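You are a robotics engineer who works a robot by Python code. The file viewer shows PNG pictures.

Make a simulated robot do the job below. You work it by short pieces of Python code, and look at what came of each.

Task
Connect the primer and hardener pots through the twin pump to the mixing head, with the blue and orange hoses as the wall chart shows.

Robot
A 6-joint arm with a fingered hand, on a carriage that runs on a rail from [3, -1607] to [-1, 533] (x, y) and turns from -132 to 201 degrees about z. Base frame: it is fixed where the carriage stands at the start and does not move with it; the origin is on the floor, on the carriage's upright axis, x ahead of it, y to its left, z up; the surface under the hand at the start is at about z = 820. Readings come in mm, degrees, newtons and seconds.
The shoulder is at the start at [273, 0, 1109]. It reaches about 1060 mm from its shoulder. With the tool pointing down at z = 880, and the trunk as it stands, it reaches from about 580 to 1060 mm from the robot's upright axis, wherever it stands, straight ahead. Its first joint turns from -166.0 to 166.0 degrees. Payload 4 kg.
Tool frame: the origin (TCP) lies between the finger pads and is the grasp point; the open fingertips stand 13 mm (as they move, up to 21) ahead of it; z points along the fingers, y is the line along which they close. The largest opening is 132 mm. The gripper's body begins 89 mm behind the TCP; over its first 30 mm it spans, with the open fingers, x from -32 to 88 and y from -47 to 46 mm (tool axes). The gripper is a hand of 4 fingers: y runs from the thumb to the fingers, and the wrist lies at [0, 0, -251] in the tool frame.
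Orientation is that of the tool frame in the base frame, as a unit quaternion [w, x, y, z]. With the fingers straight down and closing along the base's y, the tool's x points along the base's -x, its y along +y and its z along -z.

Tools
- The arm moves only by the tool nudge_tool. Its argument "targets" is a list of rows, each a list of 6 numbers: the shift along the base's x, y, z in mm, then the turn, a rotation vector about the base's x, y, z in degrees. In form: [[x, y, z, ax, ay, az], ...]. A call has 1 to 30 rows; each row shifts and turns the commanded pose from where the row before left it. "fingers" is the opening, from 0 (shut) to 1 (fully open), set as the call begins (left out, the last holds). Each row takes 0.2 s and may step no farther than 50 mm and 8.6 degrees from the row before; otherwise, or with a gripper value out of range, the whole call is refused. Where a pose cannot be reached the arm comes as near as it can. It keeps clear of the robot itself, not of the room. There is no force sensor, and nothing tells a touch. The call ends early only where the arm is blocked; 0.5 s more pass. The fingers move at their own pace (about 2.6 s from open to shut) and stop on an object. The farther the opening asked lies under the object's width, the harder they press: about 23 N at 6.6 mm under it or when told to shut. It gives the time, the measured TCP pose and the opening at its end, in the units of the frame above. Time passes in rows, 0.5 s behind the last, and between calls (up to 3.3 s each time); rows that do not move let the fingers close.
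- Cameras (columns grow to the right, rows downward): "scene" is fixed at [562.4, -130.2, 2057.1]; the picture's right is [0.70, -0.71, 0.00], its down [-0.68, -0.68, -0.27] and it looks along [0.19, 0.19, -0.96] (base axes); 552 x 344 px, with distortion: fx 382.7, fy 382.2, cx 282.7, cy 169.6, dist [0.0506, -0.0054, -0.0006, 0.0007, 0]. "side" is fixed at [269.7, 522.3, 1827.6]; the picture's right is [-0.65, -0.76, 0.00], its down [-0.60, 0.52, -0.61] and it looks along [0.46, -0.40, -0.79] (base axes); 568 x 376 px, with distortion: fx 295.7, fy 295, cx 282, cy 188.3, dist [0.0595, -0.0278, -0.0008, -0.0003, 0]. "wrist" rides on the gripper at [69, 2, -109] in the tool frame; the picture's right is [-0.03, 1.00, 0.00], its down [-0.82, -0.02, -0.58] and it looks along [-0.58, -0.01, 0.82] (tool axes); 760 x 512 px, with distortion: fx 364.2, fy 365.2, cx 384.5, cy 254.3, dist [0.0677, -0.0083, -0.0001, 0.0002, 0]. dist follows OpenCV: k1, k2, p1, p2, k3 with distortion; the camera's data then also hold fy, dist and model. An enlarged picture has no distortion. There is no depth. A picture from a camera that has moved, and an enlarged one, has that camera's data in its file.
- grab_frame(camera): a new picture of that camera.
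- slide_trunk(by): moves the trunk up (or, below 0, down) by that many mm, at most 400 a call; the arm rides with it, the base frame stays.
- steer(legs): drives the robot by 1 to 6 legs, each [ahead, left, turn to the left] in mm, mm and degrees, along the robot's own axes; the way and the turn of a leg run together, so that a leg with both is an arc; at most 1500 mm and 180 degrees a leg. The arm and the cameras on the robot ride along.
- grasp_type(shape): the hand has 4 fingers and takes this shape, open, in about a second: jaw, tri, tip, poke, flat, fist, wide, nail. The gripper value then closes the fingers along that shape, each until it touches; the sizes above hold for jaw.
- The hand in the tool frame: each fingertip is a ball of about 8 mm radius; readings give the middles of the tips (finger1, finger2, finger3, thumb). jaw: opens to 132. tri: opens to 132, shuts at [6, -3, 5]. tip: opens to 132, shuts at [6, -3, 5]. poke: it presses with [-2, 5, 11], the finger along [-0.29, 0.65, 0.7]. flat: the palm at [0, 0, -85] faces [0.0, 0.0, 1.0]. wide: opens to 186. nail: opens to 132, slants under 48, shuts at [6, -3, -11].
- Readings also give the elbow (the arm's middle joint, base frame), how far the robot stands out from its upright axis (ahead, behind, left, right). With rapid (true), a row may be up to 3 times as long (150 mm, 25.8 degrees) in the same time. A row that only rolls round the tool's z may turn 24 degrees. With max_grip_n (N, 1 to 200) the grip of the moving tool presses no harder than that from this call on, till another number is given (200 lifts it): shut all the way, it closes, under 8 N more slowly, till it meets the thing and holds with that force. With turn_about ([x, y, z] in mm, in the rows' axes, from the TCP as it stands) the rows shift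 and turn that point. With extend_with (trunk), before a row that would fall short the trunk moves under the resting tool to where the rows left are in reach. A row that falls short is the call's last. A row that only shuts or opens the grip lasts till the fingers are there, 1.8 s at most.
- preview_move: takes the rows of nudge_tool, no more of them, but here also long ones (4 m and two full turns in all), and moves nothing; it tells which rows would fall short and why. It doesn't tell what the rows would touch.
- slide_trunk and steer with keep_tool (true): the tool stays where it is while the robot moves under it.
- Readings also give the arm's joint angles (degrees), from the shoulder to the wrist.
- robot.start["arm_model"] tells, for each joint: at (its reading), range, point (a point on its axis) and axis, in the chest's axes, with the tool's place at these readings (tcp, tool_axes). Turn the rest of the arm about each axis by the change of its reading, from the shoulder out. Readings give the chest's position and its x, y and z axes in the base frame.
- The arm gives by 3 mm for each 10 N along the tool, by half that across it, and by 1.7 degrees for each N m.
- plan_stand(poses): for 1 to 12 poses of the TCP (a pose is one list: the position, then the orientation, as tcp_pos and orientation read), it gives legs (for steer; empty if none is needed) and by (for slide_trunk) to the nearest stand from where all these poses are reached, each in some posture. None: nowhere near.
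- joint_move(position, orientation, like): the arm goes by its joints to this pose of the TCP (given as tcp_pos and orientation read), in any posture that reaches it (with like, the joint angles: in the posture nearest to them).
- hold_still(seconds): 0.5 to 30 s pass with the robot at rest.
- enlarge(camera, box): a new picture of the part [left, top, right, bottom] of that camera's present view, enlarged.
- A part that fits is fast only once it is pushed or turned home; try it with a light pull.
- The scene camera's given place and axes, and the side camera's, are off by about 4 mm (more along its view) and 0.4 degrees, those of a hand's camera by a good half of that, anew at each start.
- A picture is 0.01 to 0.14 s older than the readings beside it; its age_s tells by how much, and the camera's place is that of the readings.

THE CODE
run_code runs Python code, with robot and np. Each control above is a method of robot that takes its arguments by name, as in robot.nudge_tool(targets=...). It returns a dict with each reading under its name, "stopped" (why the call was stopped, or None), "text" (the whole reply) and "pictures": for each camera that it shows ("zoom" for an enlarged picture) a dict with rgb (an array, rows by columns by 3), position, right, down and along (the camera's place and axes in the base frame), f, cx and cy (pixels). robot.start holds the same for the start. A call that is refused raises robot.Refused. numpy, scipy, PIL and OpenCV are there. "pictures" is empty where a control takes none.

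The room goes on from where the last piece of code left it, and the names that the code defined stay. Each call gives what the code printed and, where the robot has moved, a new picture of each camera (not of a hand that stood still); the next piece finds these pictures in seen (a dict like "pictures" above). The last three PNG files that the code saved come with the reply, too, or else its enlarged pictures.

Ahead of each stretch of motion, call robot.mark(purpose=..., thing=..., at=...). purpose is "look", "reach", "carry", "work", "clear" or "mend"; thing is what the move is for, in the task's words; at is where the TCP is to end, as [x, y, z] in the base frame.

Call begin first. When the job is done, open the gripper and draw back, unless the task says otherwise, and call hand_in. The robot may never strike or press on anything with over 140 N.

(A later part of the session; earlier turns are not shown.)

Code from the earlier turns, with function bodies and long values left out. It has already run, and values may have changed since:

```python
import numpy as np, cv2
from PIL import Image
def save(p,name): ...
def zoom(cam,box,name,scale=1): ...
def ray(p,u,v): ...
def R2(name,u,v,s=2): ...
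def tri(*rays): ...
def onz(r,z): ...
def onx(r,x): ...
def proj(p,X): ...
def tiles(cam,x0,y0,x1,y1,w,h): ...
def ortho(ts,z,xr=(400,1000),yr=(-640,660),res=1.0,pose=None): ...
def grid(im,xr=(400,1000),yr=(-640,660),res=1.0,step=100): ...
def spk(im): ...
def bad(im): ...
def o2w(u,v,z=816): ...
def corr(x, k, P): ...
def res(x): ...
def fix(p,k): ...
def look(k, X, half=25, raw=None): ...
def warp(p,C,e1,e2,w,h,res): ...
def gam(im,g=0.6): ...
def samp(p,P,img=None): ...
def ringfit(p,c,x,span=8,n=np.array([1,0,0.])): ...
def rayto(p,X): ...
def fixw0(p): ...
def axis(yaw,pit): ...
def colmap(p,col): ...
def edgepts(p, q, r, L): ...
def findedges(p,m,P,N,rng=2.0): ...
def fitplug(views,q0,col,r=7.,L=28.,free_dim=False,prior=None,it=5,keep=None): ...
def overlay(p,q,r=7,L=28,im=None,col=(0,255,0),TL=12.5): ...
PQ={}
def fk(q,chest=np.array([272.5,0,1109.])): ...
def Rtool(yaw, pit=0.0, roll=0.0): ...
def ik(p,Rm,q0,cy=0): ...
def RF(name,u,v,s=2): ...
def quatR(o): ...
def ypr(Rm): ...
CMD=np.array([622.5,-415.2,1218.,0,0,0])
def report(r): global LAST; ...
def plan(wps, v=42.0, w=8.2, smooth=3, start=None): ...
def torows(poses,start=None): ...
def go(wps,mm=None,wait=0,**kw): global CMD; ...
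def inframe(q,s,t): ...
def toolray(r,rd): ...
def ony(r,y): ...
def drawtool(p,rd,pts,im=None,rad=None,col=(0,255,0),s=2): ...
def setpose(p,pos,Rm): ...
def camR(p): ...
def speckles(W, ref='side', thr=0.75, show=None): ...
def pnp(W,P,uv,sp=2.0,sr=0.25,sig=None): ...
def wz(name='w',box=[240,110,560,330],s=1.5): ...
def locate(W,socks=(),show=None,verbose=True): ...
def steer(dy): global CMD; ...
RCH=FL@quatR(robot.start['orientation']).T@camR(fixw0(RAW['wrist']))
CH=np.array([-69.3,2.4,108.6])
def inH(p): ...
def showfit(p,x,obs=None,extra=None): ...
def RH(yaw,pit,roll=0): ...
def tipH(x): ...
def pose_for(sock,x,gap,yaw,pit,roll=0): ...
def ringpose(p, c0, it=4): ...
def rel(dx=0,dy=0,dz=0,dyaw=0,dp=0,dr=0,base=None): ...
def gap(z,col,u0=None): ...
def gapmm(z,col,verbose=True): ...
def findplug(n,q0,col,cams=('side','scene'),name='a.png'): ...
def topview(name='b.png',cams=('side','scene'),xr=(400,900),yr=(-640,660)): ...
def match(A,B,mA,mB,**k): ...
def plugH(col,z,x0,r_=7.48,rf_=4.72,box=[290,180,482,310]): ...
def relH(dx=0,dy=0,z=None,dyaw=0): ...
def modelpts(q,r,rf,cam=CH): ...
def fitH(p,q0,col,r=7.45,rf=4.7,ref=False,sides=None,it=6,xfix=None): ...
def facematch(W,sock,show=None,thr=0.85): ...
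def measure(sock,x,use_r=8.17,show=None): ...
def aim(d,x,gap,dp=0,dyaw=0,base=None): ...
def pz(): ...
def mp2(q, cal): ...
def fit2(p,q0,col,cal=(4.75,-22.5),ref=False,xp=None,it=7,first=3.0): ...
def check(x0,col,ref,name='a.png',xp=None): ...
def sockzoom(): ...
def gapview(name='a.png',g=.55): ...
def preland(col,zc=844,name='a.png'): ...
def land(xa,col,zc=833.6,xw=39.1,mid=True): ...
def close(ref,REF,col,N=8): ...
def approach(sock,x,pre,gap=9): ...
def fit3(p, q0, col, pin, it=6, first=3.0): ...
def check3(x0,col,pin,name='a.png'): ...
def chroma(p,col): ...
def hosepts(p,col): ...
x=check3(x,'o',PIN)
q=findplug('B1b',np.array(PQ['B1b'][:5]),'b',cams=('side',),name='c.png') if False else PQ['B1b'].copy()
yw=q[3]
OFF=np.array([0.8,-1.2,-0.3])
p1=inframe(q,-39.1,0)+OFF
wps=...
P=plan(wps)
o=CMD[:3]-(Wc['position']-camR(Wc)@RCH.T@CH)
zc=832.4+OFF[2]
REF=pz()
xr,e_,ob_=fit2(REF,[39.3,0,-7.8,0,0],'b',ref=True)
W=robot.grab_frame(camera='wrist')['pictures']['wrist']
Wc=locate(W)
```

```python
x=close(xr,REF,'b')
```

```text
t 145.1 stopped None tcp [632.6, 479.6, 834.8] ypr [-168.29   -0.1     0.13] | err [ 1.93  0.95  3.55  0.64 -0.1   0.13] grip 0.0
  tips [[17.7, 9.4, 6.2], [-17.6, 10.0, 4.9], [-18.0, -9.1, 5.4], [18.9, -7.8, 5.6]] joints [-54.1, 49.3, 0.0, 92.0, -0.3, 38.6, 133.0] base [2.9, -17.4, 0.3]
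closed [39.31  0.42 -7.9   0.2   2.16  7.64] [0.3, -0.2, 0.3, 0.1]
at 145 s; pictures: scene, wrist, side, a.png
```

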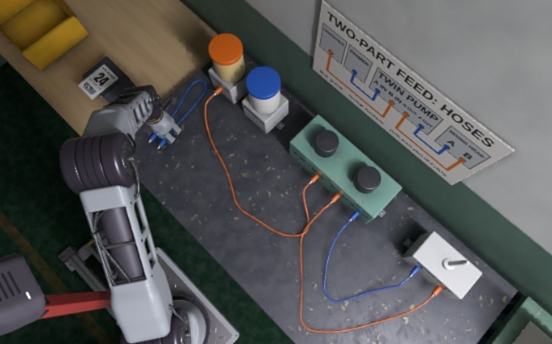

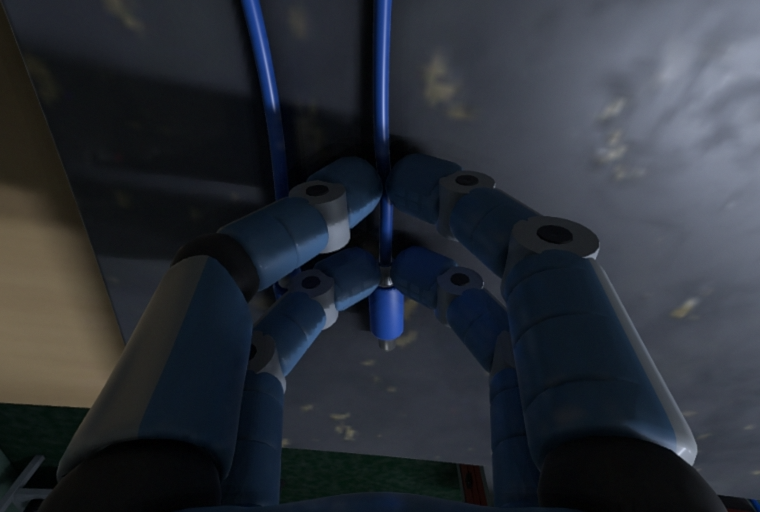

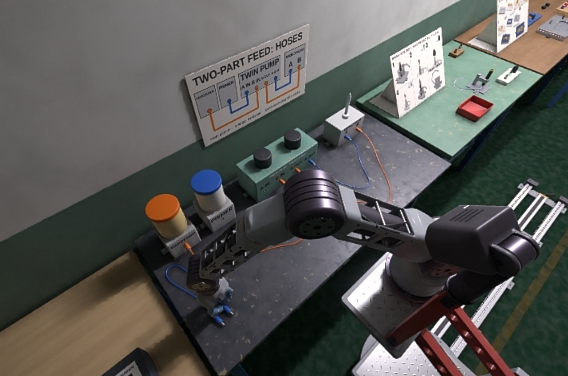

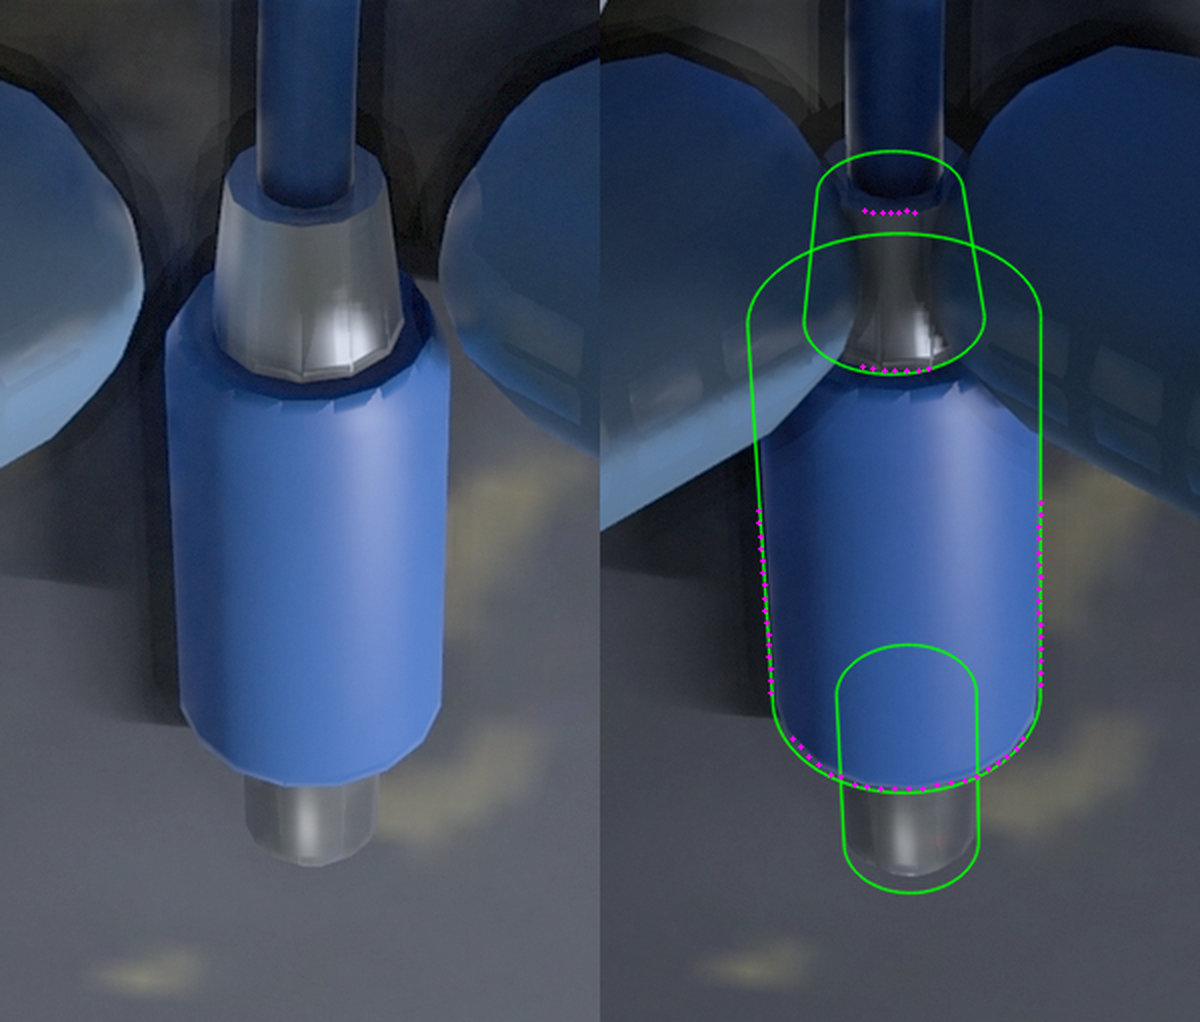

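```python
PIN=(18.55,-8.7)
robot.mark(purpose='carry',thing='blue hose plug to the primer pot',at=[817,300,876])
r=go([relH(0,0,843)+[7],[626,460,882,-153,0,0,28],[630,390,903,-110,0,0],[665,328,903,-62,1,0],[718,303,890,-22,2,0]])
x=check3([38.8,0,-10,0,-2],'b',PIN)
topview()
```

```text
t 149.9 stopped None tcp [719.4, 304.5, 891.9] ypr [-21.79   2.09   0.05] | err [1.4  1.5  1.9  0.21 0.09 0.05] grip 0.0
  tips [[18.4, 8.4, 6.4], [-17.6, 10.0, 4.9], [-17.8, -10.4, 5.1], [17.7, -7.8, 6.8]] joints [-36.5, 37.5, 0.0, 106.1, -3.2, 35.3, -28.9] base [2.9, -17.4, 0.3]
plug in hand [38.93  0.48 -9.58 -0.01 -2.49  7.43] 0.21 tip [ 64.31   0.48 -10.69]
at 150 s; pictures: scene, wrist, side, a.png, b.png
```

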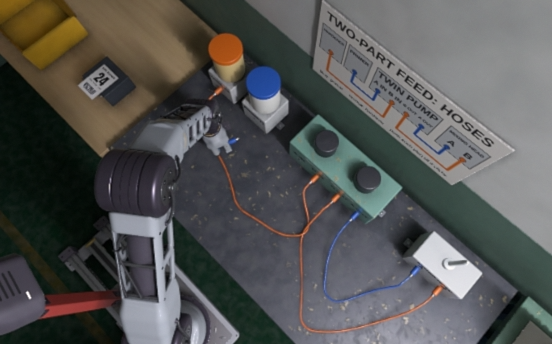

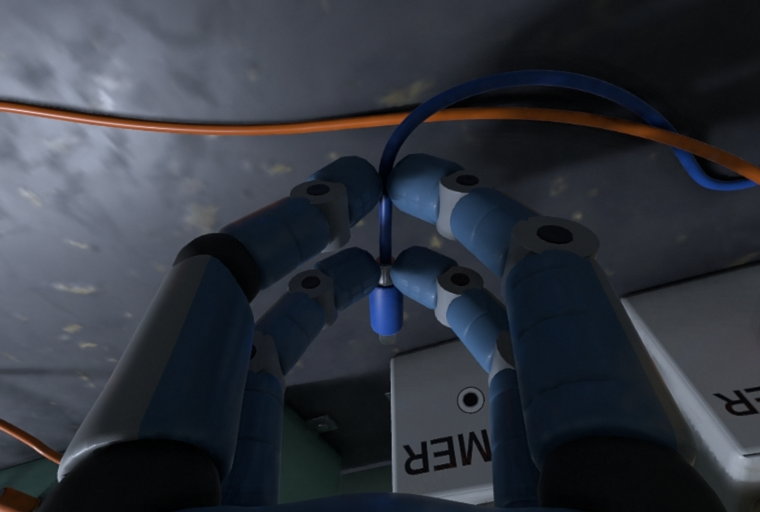

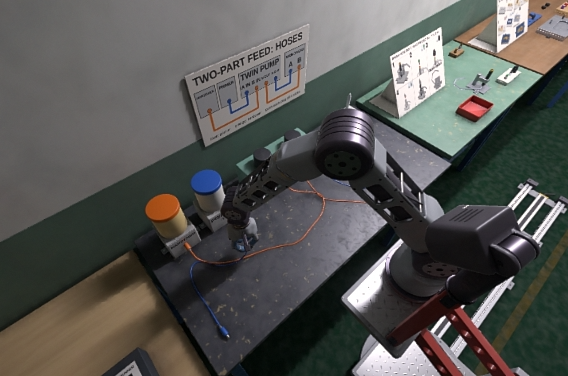

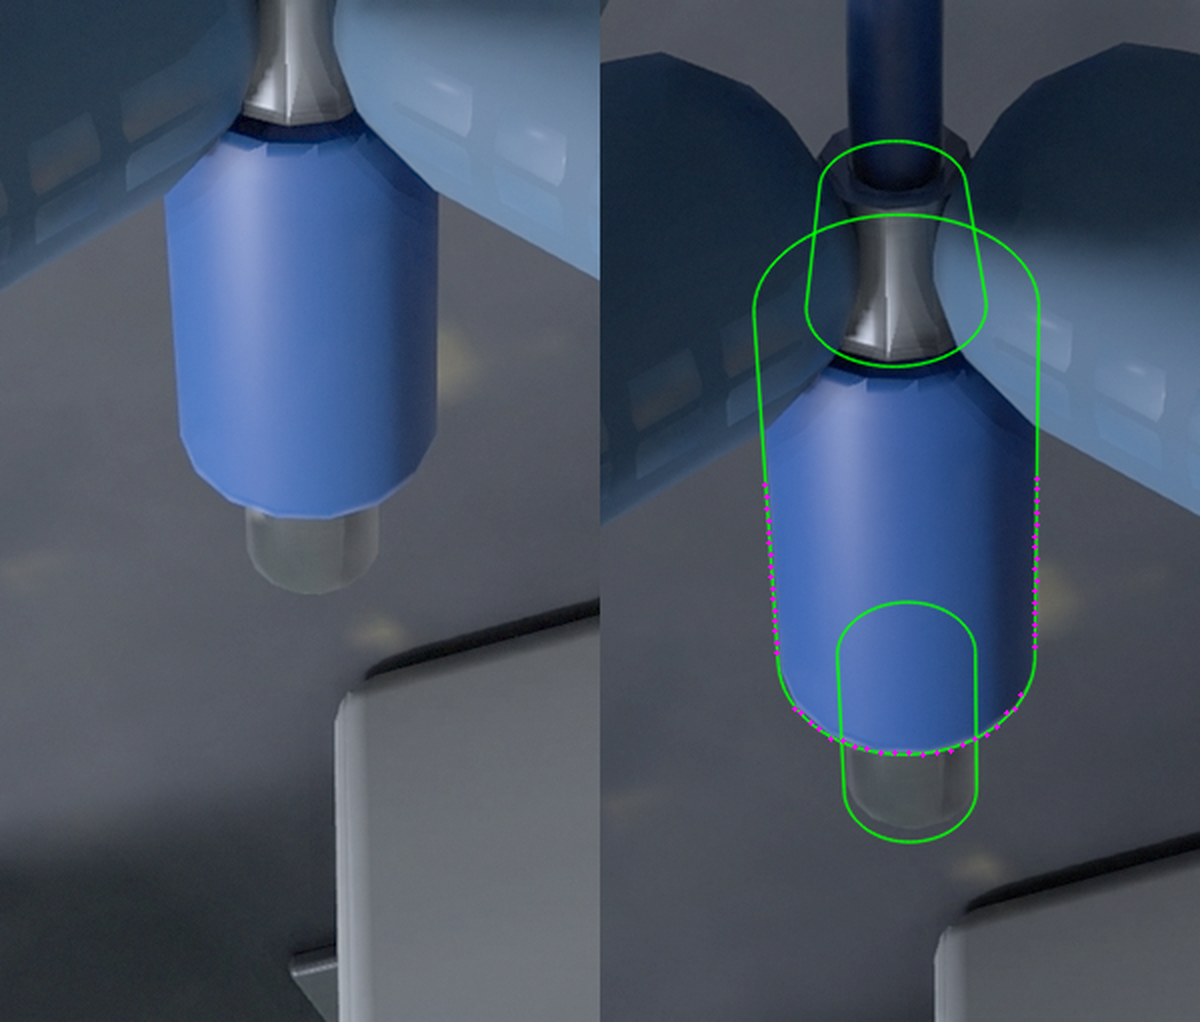

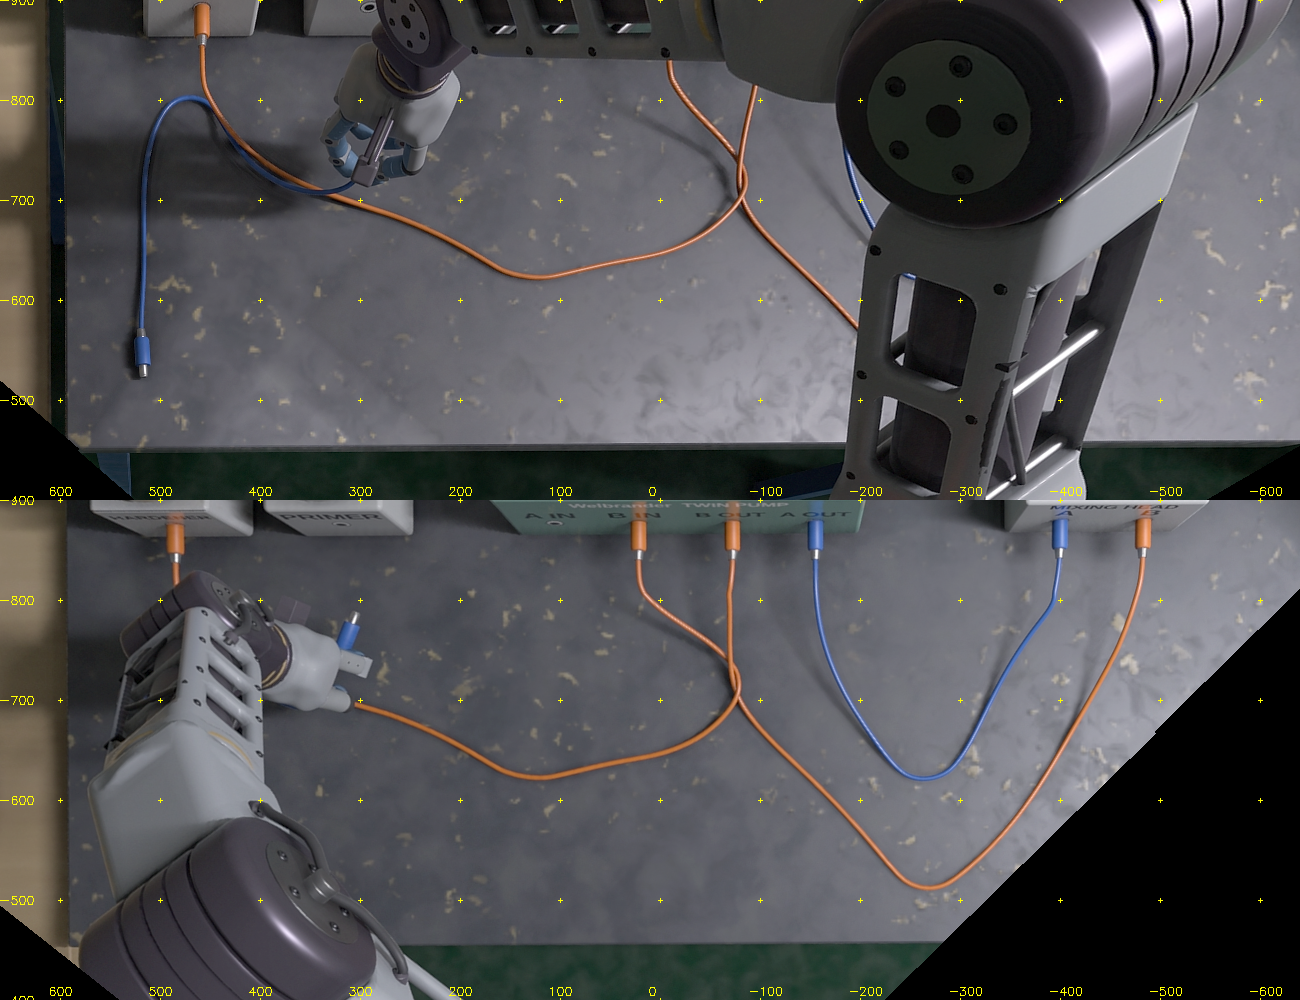

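```python
OFF=np.array([1.3,-2.3,-0.8])
r=approach('P',x,[[745,299,880,-8,2.5,0,30]],gap=9.5)
x=check3(x,'b',PIN)
d,zc=measure('P',x,use_r=8.25)
topview()
```

```text
[791.36 298.5  875.12   0.31   2.99   0.  ]
t 151.7 stopped None tcp [791.7, 299.2, 875.9] ypr [0.68 2.98 0.21] | err [ 0.34  0.7   0.78  0.37 -0.01  0.21] grip 0.0
  tips [[18.4, 8.4, 6.4], [-17.6, 10.0, 4.9], [-17.8, -10.4, 5.1], [17.7, -7.8, 6.8]] joints [-31.8, 43.9, 0.0, 95.6, -2.1, 38.0, -57.0] base [2.9, -17.4, 0.3]
plug in hand [38.93  0.48 -9.64 -0.05 -2.65  7.42] 0.2 tip [ 64.3    0.45 -10.82]
n [4, 4, 0, 26, 1] dx [-3.15  2.5  -1.92 -0.02 -0.18 -0.04] sd [0.53 0.37 0.43 0.08 0.2  0.1 ] res 0.26 ring r 8.255 61 [0.   0.13 0.27]
map  tcp [790.84 301.73 875.13] cmd-tcp [ 0.52 -3.23 -0.  ] tip-socket [-8.68  0.92 -0.94] plug yaw 0.1 pitch 0.6
ring tcp [790.93 301.73 875.06] cmd-tcp [ 0.43 -3.23  0.06] tip-socket [-8.59  0.92 -1.01] plug yaw 0.1 pitch 0.6
at 152 s; pictures: scene, wrist, side, a.png, b.png
```

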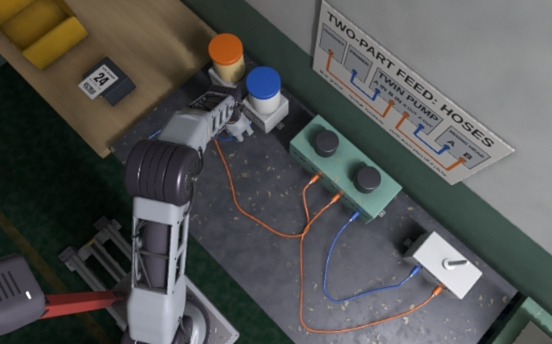

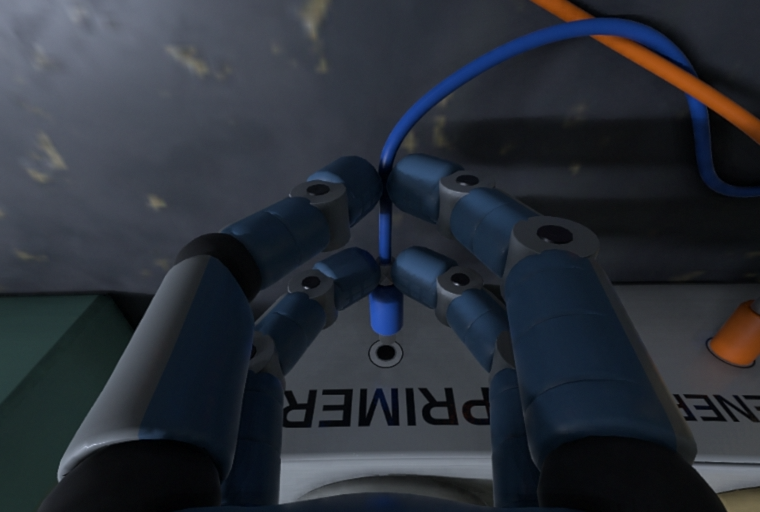

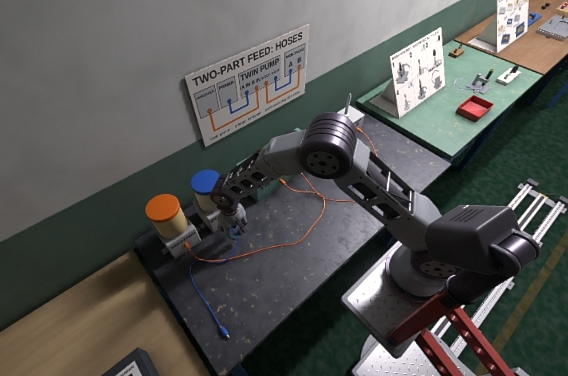

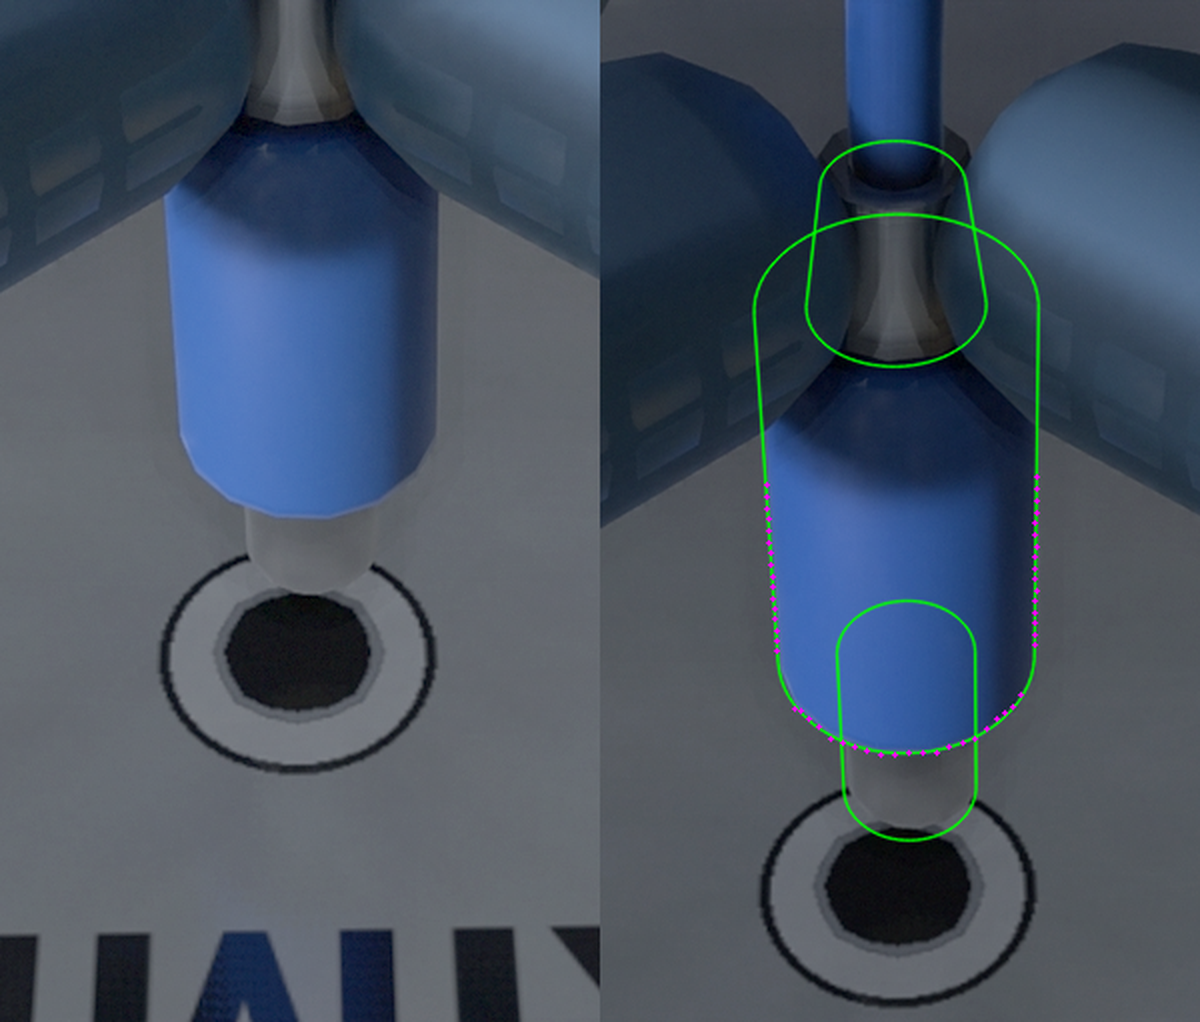

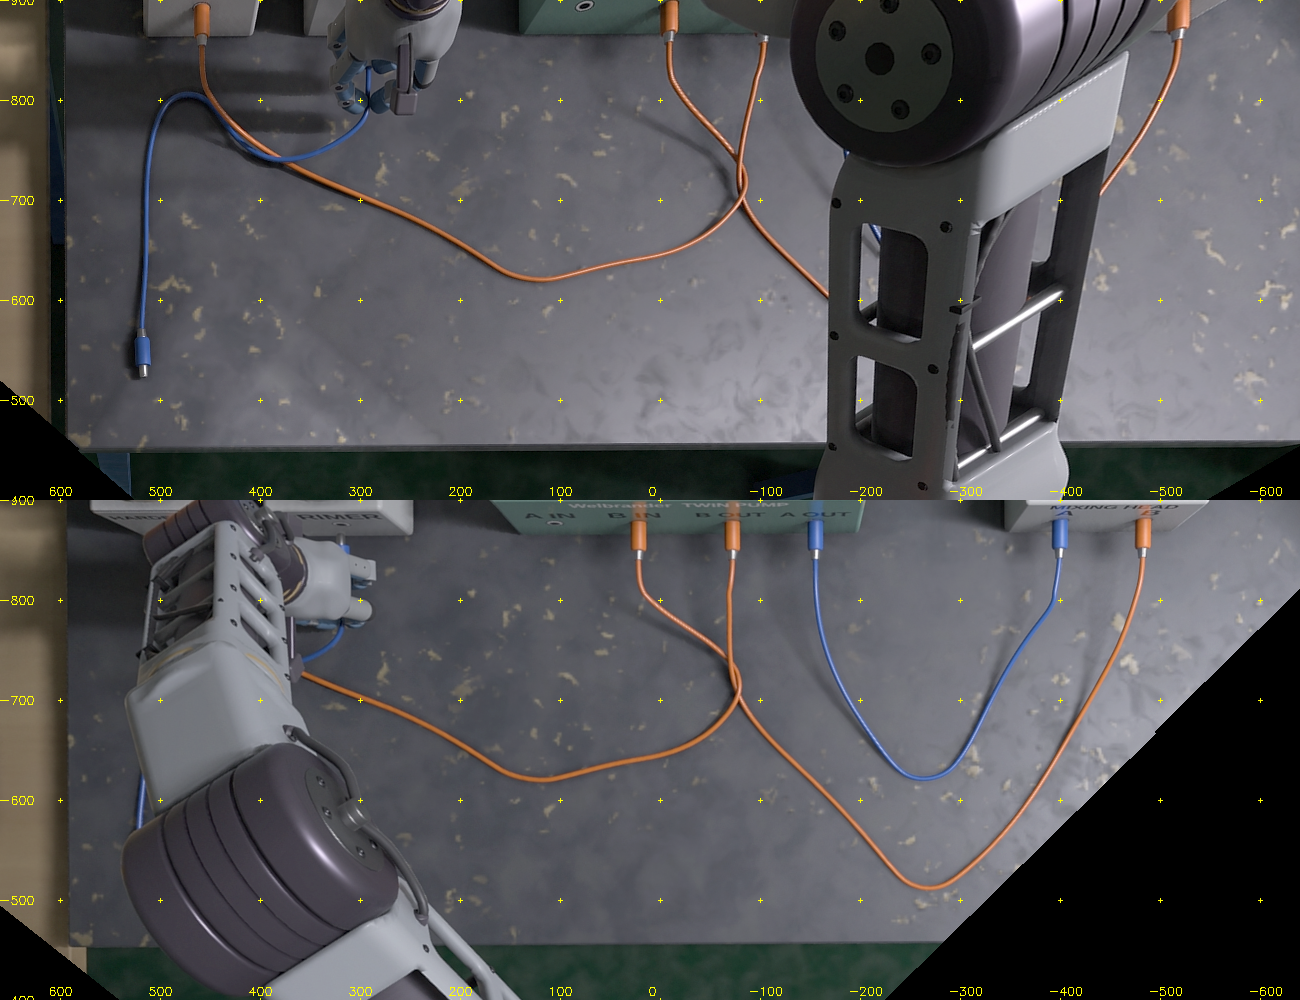

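```python
d=np.array([-8.8,0.8,-0.7])
robot.mark(purpose='work',thing='blue hose plug into the primer pot',at=[817,298,876])
r=go([aim(d,x,4)+[5],aim(d,x,-4)+[4]],smooth=2)
x=check3(x,'b',PIN)
d,zc=measure('P',x,use_r=8.25)
```

```text
t 152.9 stopped None tcp [805.3, 299.7, 876.8] ypr [0.45 2.75 0.33] | err [ 1.14  1.93  0.98  0.14 -0.24  0.33] grip 0.0
  tips [[18.4, 8.4, 6.4], [-17.6, 10.0, 4.9], [-18.2, -10.1, 4.9], [17.7, -7.8, 6.8]] joints [-31.1, 44.8, 0.0, 93.5, -1.9, 39.2, -57.8] base [2.9, -17.4, 0.3]
plug in hand [38.92  0.59 -9.8   0.23 -3.08  7.43] 0.19 tip [ 64.28   0.69 -11.16]
n [3, 3, 0, 12, 1] dx [-3.38  3.29 -1.91 -0.19 -0.06 -0.07] sd [0.56 0.5  0.43 0.1  0.21 0.16] res 0.28 ring r 8.235 47 [0.   0.02 0.3 ]
map  tcp [803.02 300.37 875.4 ] cmd-tcp [ 1.15 -2.6   0.43] tip-socket [ 3.47 -0.18 -1.16] plug yaw 0.3 pitch 0.0
ring tcp [802.77 300.37 875.6 ] cmd-tcp [ 1.4  -2.6   0.22] tip-socket [ 3.22 -0.18 -0.96] plug yaw 0.3 pitch 0.0
at 153 s; pictures: scene, wrist, side, a.png
```

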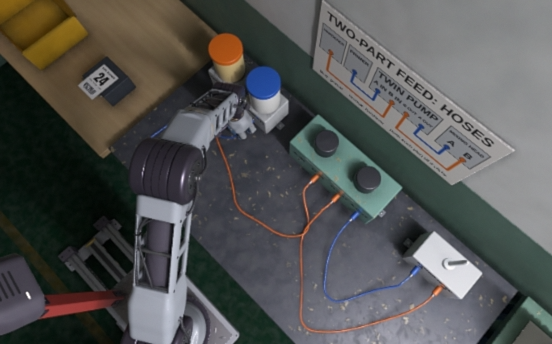

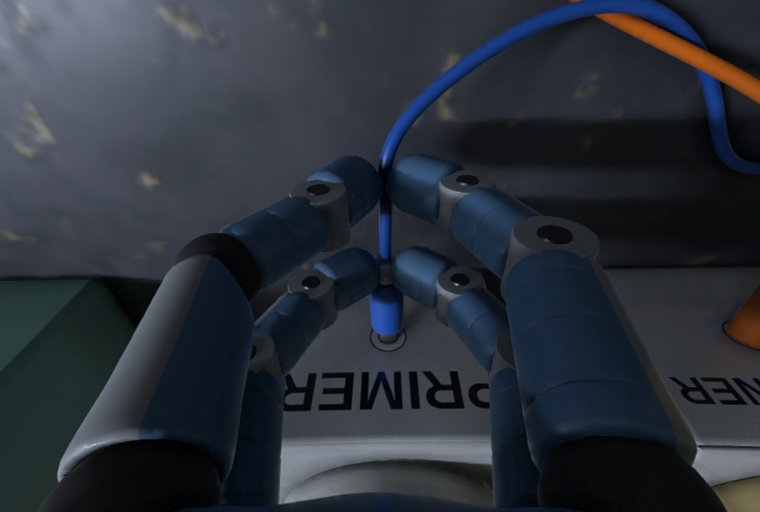

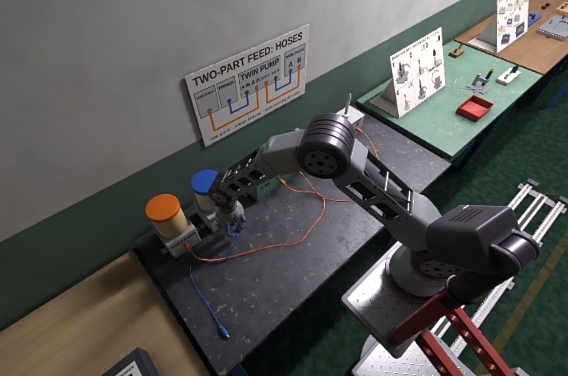

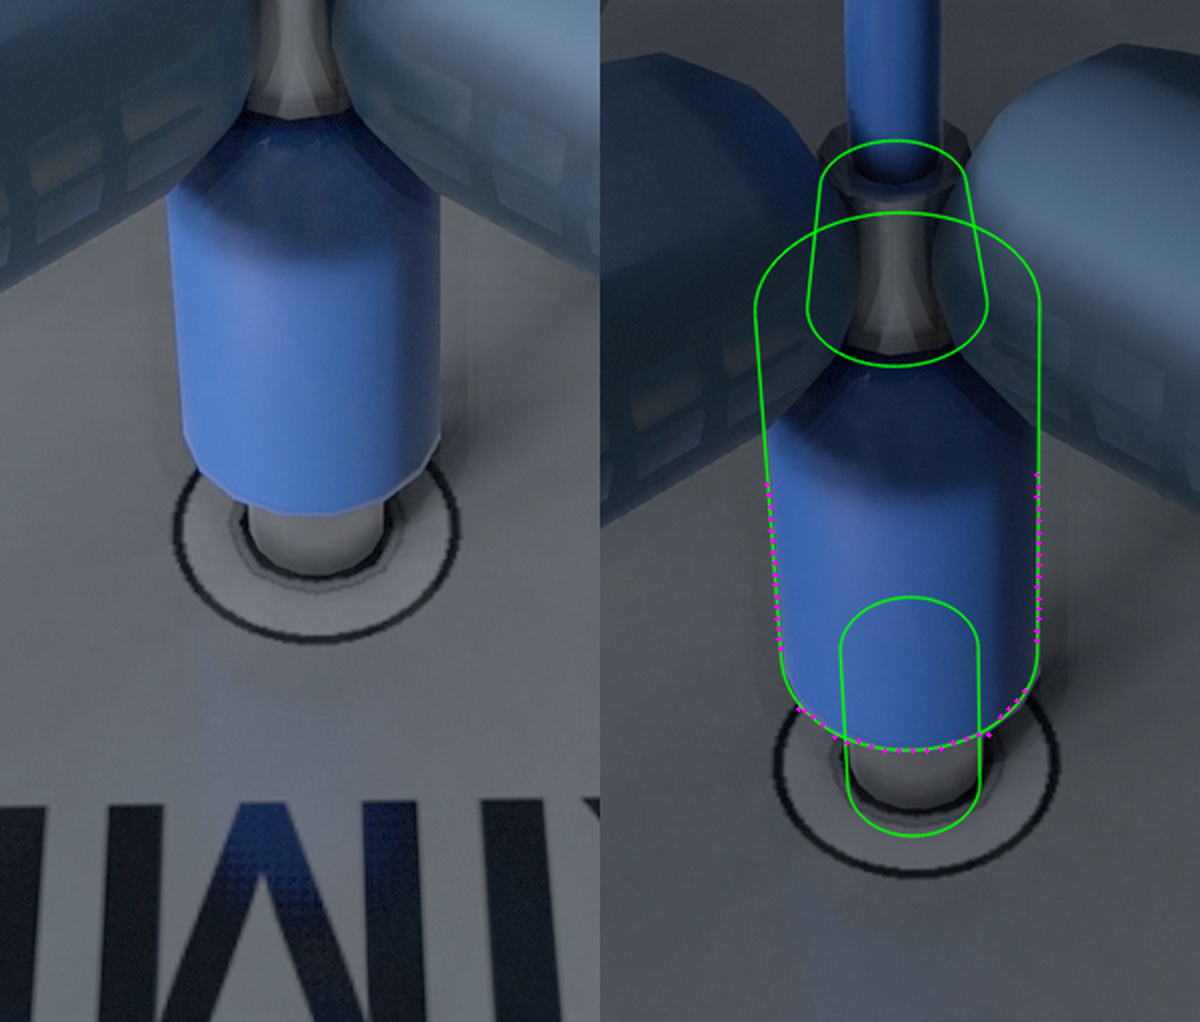

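```python
r=go([rel(3,0.1,0.2)+[3],rel(13,0.2,0.4)+[4]],smooth=2)
z=gapview()
```

```text
t 154.3 stopped None tcp [813.6, 297.8, 877.4] ypr [0.68 2.52 0.21] | err [-3.56 -0.24  1.18  0.37 -0.46  0.21] grip 0.0
  tips [[18.0, 9.5, 5.9], [-17.6, 10.0, 4.9], [-18.2, -10.1, 4.9], [18.1, -6.9, 6.9]] joints [-30.6, 45.8, 0.0, 91.2, -1.8, 40.8, -58.5] base [2.9, -17.4, 0.3]
at 154 s; pictures: scene, wrist, side, a.png
```

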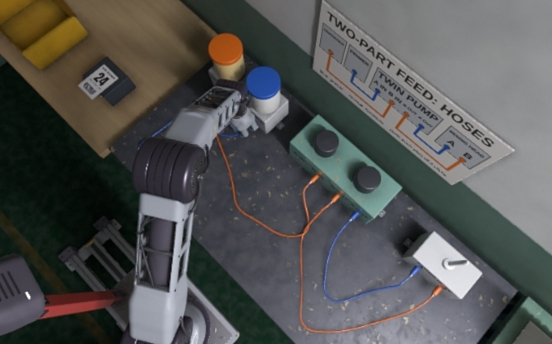

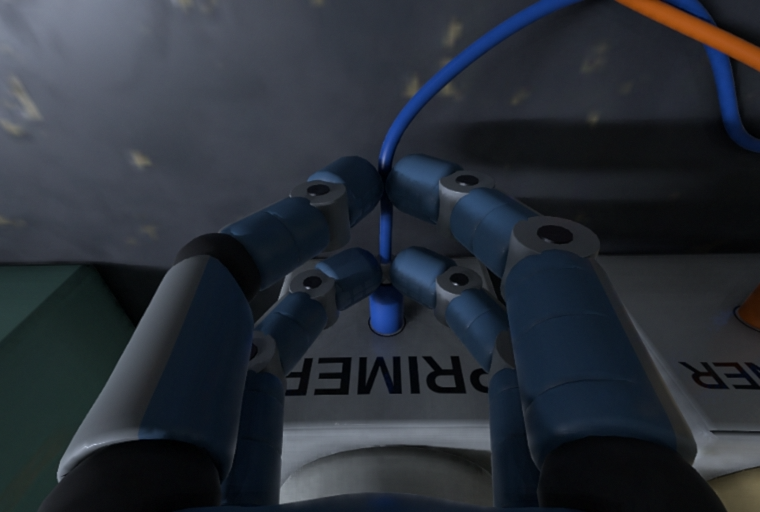

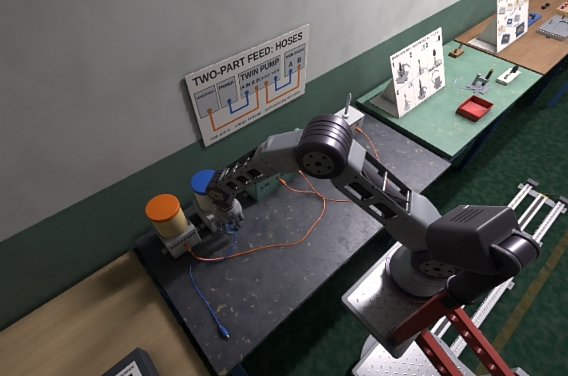

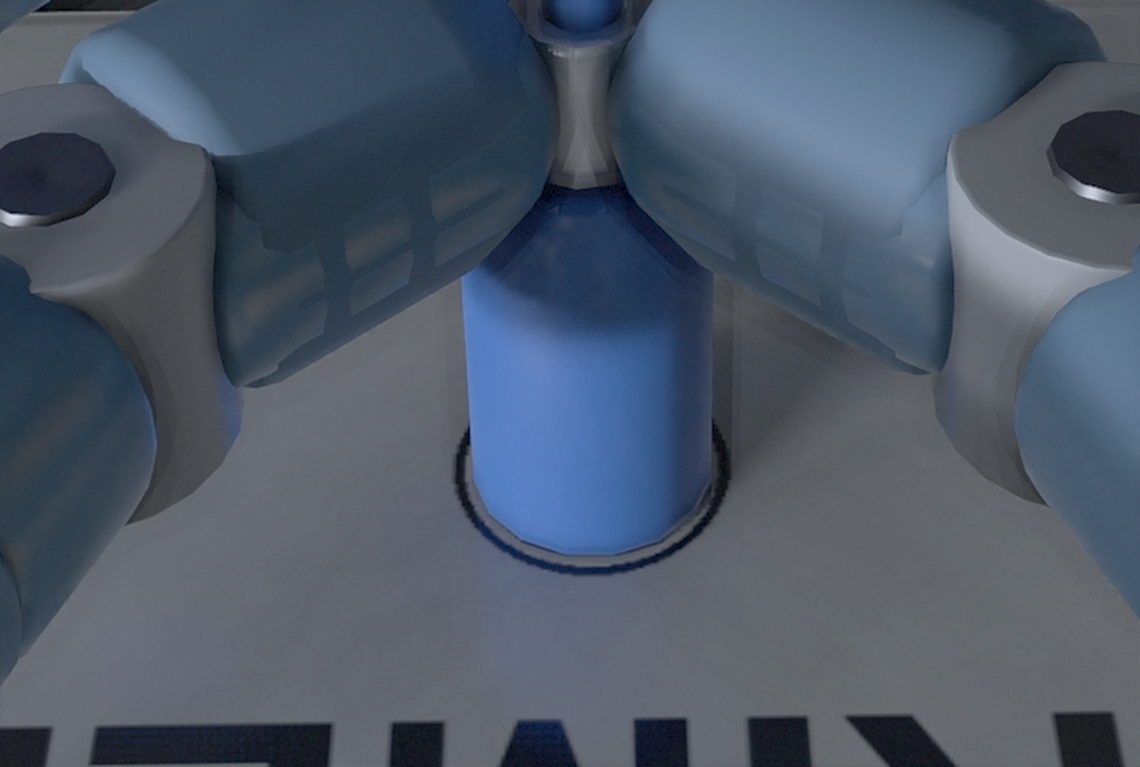

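```python
r=go([rel(-6.3,0,-0.4)+[3.5]],smooth=1)
z=gapview()
vs=[look(k,np.array([545,517,825.]),32) for k in ('side','scene')]
q,e=fitplug(vs[:1],[546,518,825.5,183,0],'b',r=7.35,L=26.8,prior=(np.array([546,518,825.4,183,0]),np.array([50,50,.1,50,.5])),it=7); print(q,e)
im=overlay(vs[0],q,7.35,26.8)
Image.fromarray(np.hstack([im[:340],vs[1]['rgb'][:340]])).save('c.png')
topview()
```

```text
t 155.2 stopped None tcp [814.2, 298.9, 877.4] ypr [0.56 2.98 0.33] | err [ 3.34  0.89  1.58  0.25 -0.01  0.33] grip 0.0
  tips [[18.0, 9.5, 5.9], [-17.6, 10.0, 4.9], [-18.2, -10.1, 4.9], [17.2, -8.0, 7.5]] joints [-30.7, 45.4, 0.0, 92.0, -1.9, 39.9, -58.1] base [2.9, -17.4, 0.3]
[546.99 517.88 825.41 182.64   0.09   7.35  26.8 ] 0.0705155993996753
at 155 s; pictures: scene, wrist, side, a.png, c.png, b.png
```

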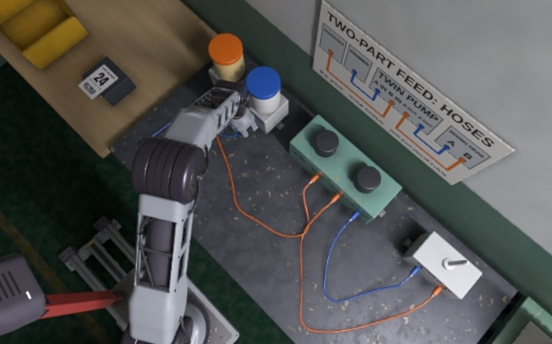

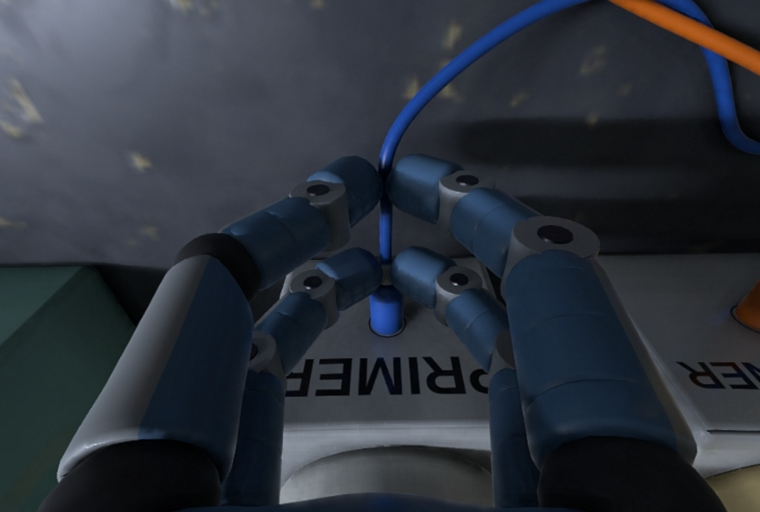

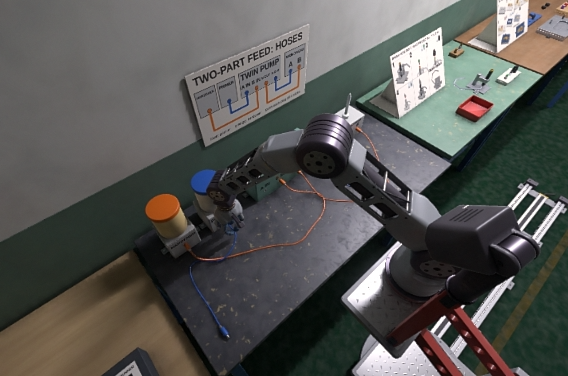

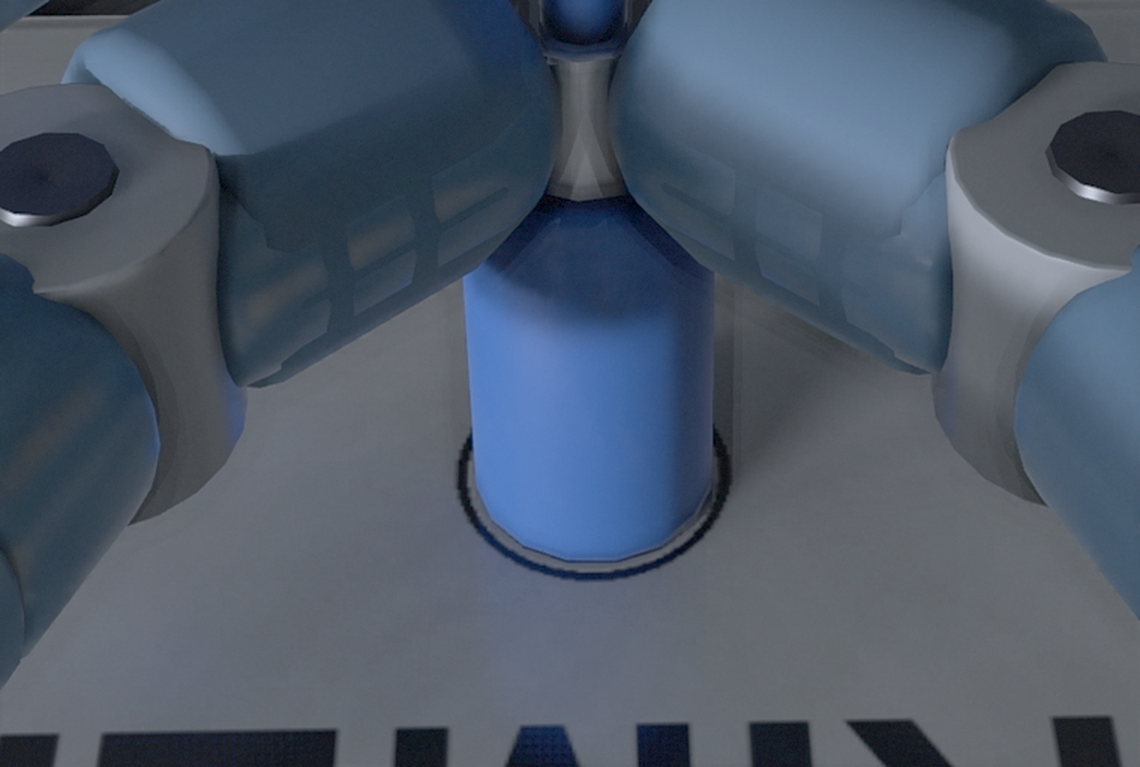

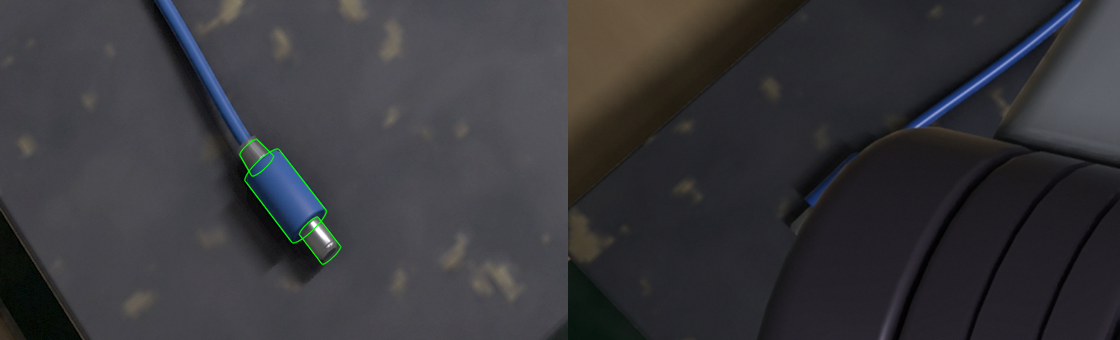

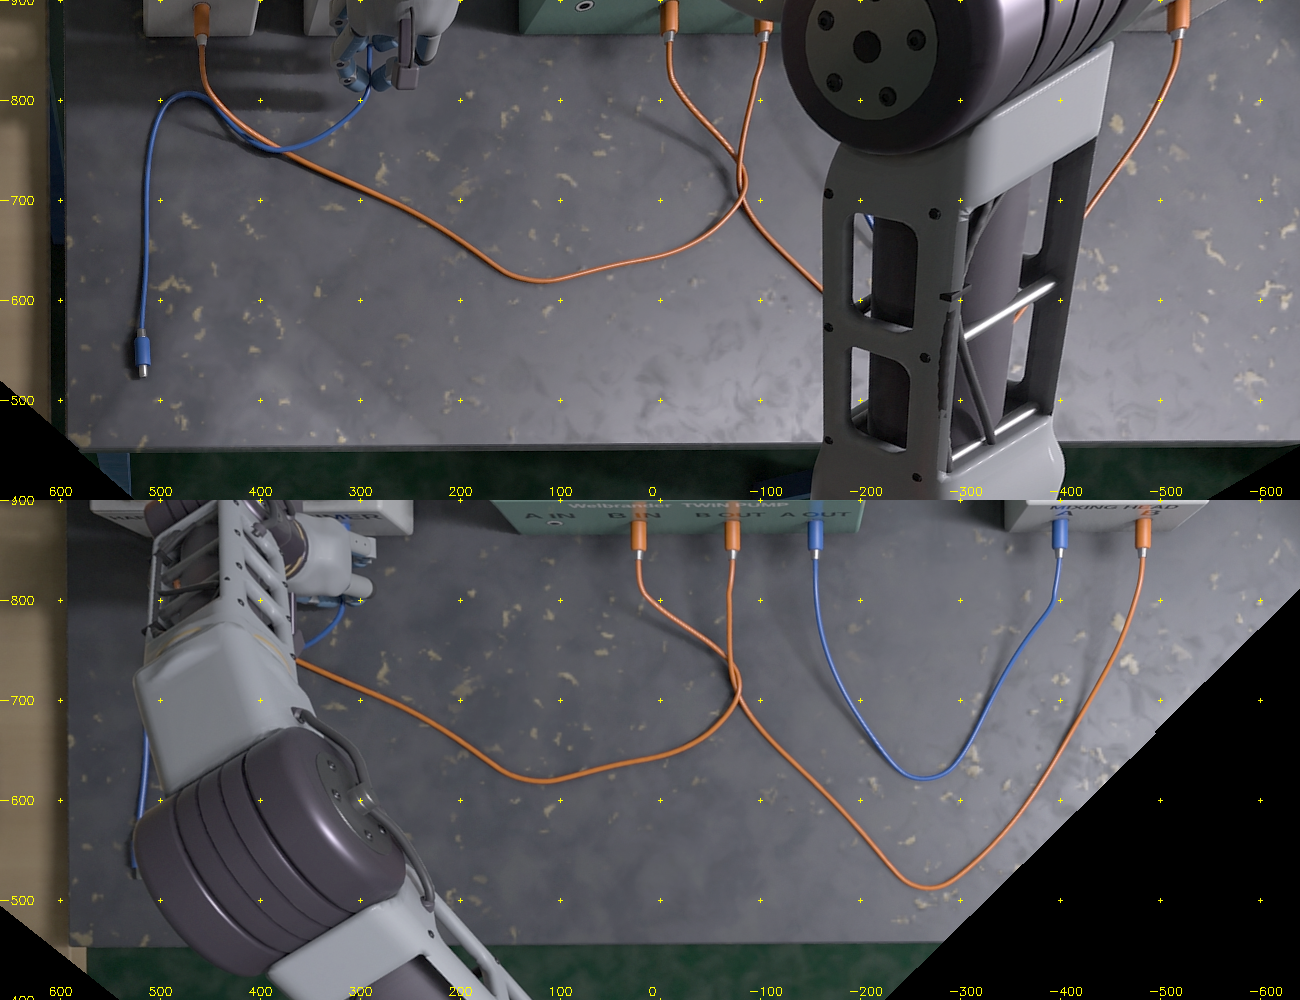

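```python
PQ['B1a']=q.copy(); q=q.copy(); q[3]-=360; yw=q[3]
OFF=np.array([-2.1,-2.3,-1.15]); p1=inframe(q,-39.2,0)+OFF; print(p1,yw)
wps=[rel(-6,0,32,0,-2)+[18],[745,345,910,-35,0,0],[p1[0]+10,p1[1]-10,885,yw+14,0,0],[p1[0],p1[1],862,yw,0,0,25],[p1[0],p1[1],841,yw,0,0,14]]
P=plan(wps); print(len(P)); print(robot.preview_move(targets=torows(P)[:30])['text'])
robot.mark(purpose='clear',thing='blue hose plug in the primer pot',at=[805,298,908])
r=go([],mm=15,wait=2)
robot.mark(purpose='reach',thing='blue hose plug (for A IN)',at=[float(p1[0]),float(p1[1]),834])
r=go(wps)
W=robot.grab_frame(camera='wrist')['pictures']['wrist']; Wc=locate(W); o=CMD[:3]-(Wc['position']-camR(Wc)@RCH.T@CH); print(o); OFF[2]=o[2]
xa=preland('b',841)
```

```text
[584.04 517.38 824.26] -177.36086834947142
27
every row is in reach
fingertips at the last pose, as now bent (base frame): [[604.0, 511.0, 836.0], [568.0, 508.0, 837.0], [567.0, 527.0, 837.0], [603.0, 528.0, 835.0]]
t 156.3 stopped None tcp [811.8, 299.7, 877.3] ypr [0.57 2.87 0.21] | err [ 0.94  1.69  1.48  0.25 -0.12  0.21] grip 16.3
  tips [[17.2, 16.0, 5.3], [-17.9, 15.9, 5.1], [-17.9, -15.0, 4.8], [17.3, -15.7, 4.7]] joints [-30.8, 45.4, 0.0, 92.1, -1.9, 39.9, -58.1] base [2.9, -17.4, 0.3]
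t 162.1 stopped None tcp [586.9, 518.5, 841.7] ypr [-177.02    0.01    0.34] | err [2.86 1.12 0.7  0.34 0.01 0.34] grip 16.3
  tips [[17.2, 16.0, 5.3], [-17.9, 15.9, 5.1], [-17.9, -15.0, 4.8], [17.3, -15.7, 4.7]] joints [-59.5, 49.6, 0.0, 90.0, -0.1, 40.6, 146.9] base [2.9, -17.4, 0.3]
n [6, 6, 0] dx [ 1.06 -0.53 -0.19  0.14 -0.01  0.13] sd [0.2  0.54 0.25 0.19 0.08 0.06] res 0.5 cam [657.66 522.07 949.71] in tool [  70.84    0.76 -108.02]
[-3.83 -3.07 -0.41]
from above [ 40.91   0.49 -15.11  -0.1   -0.     7.68   4.65 -21.58] [0.2, -0.0, -0.1, 0.1]
at 162 s; pictures: scene, wrist, side, a.png
```

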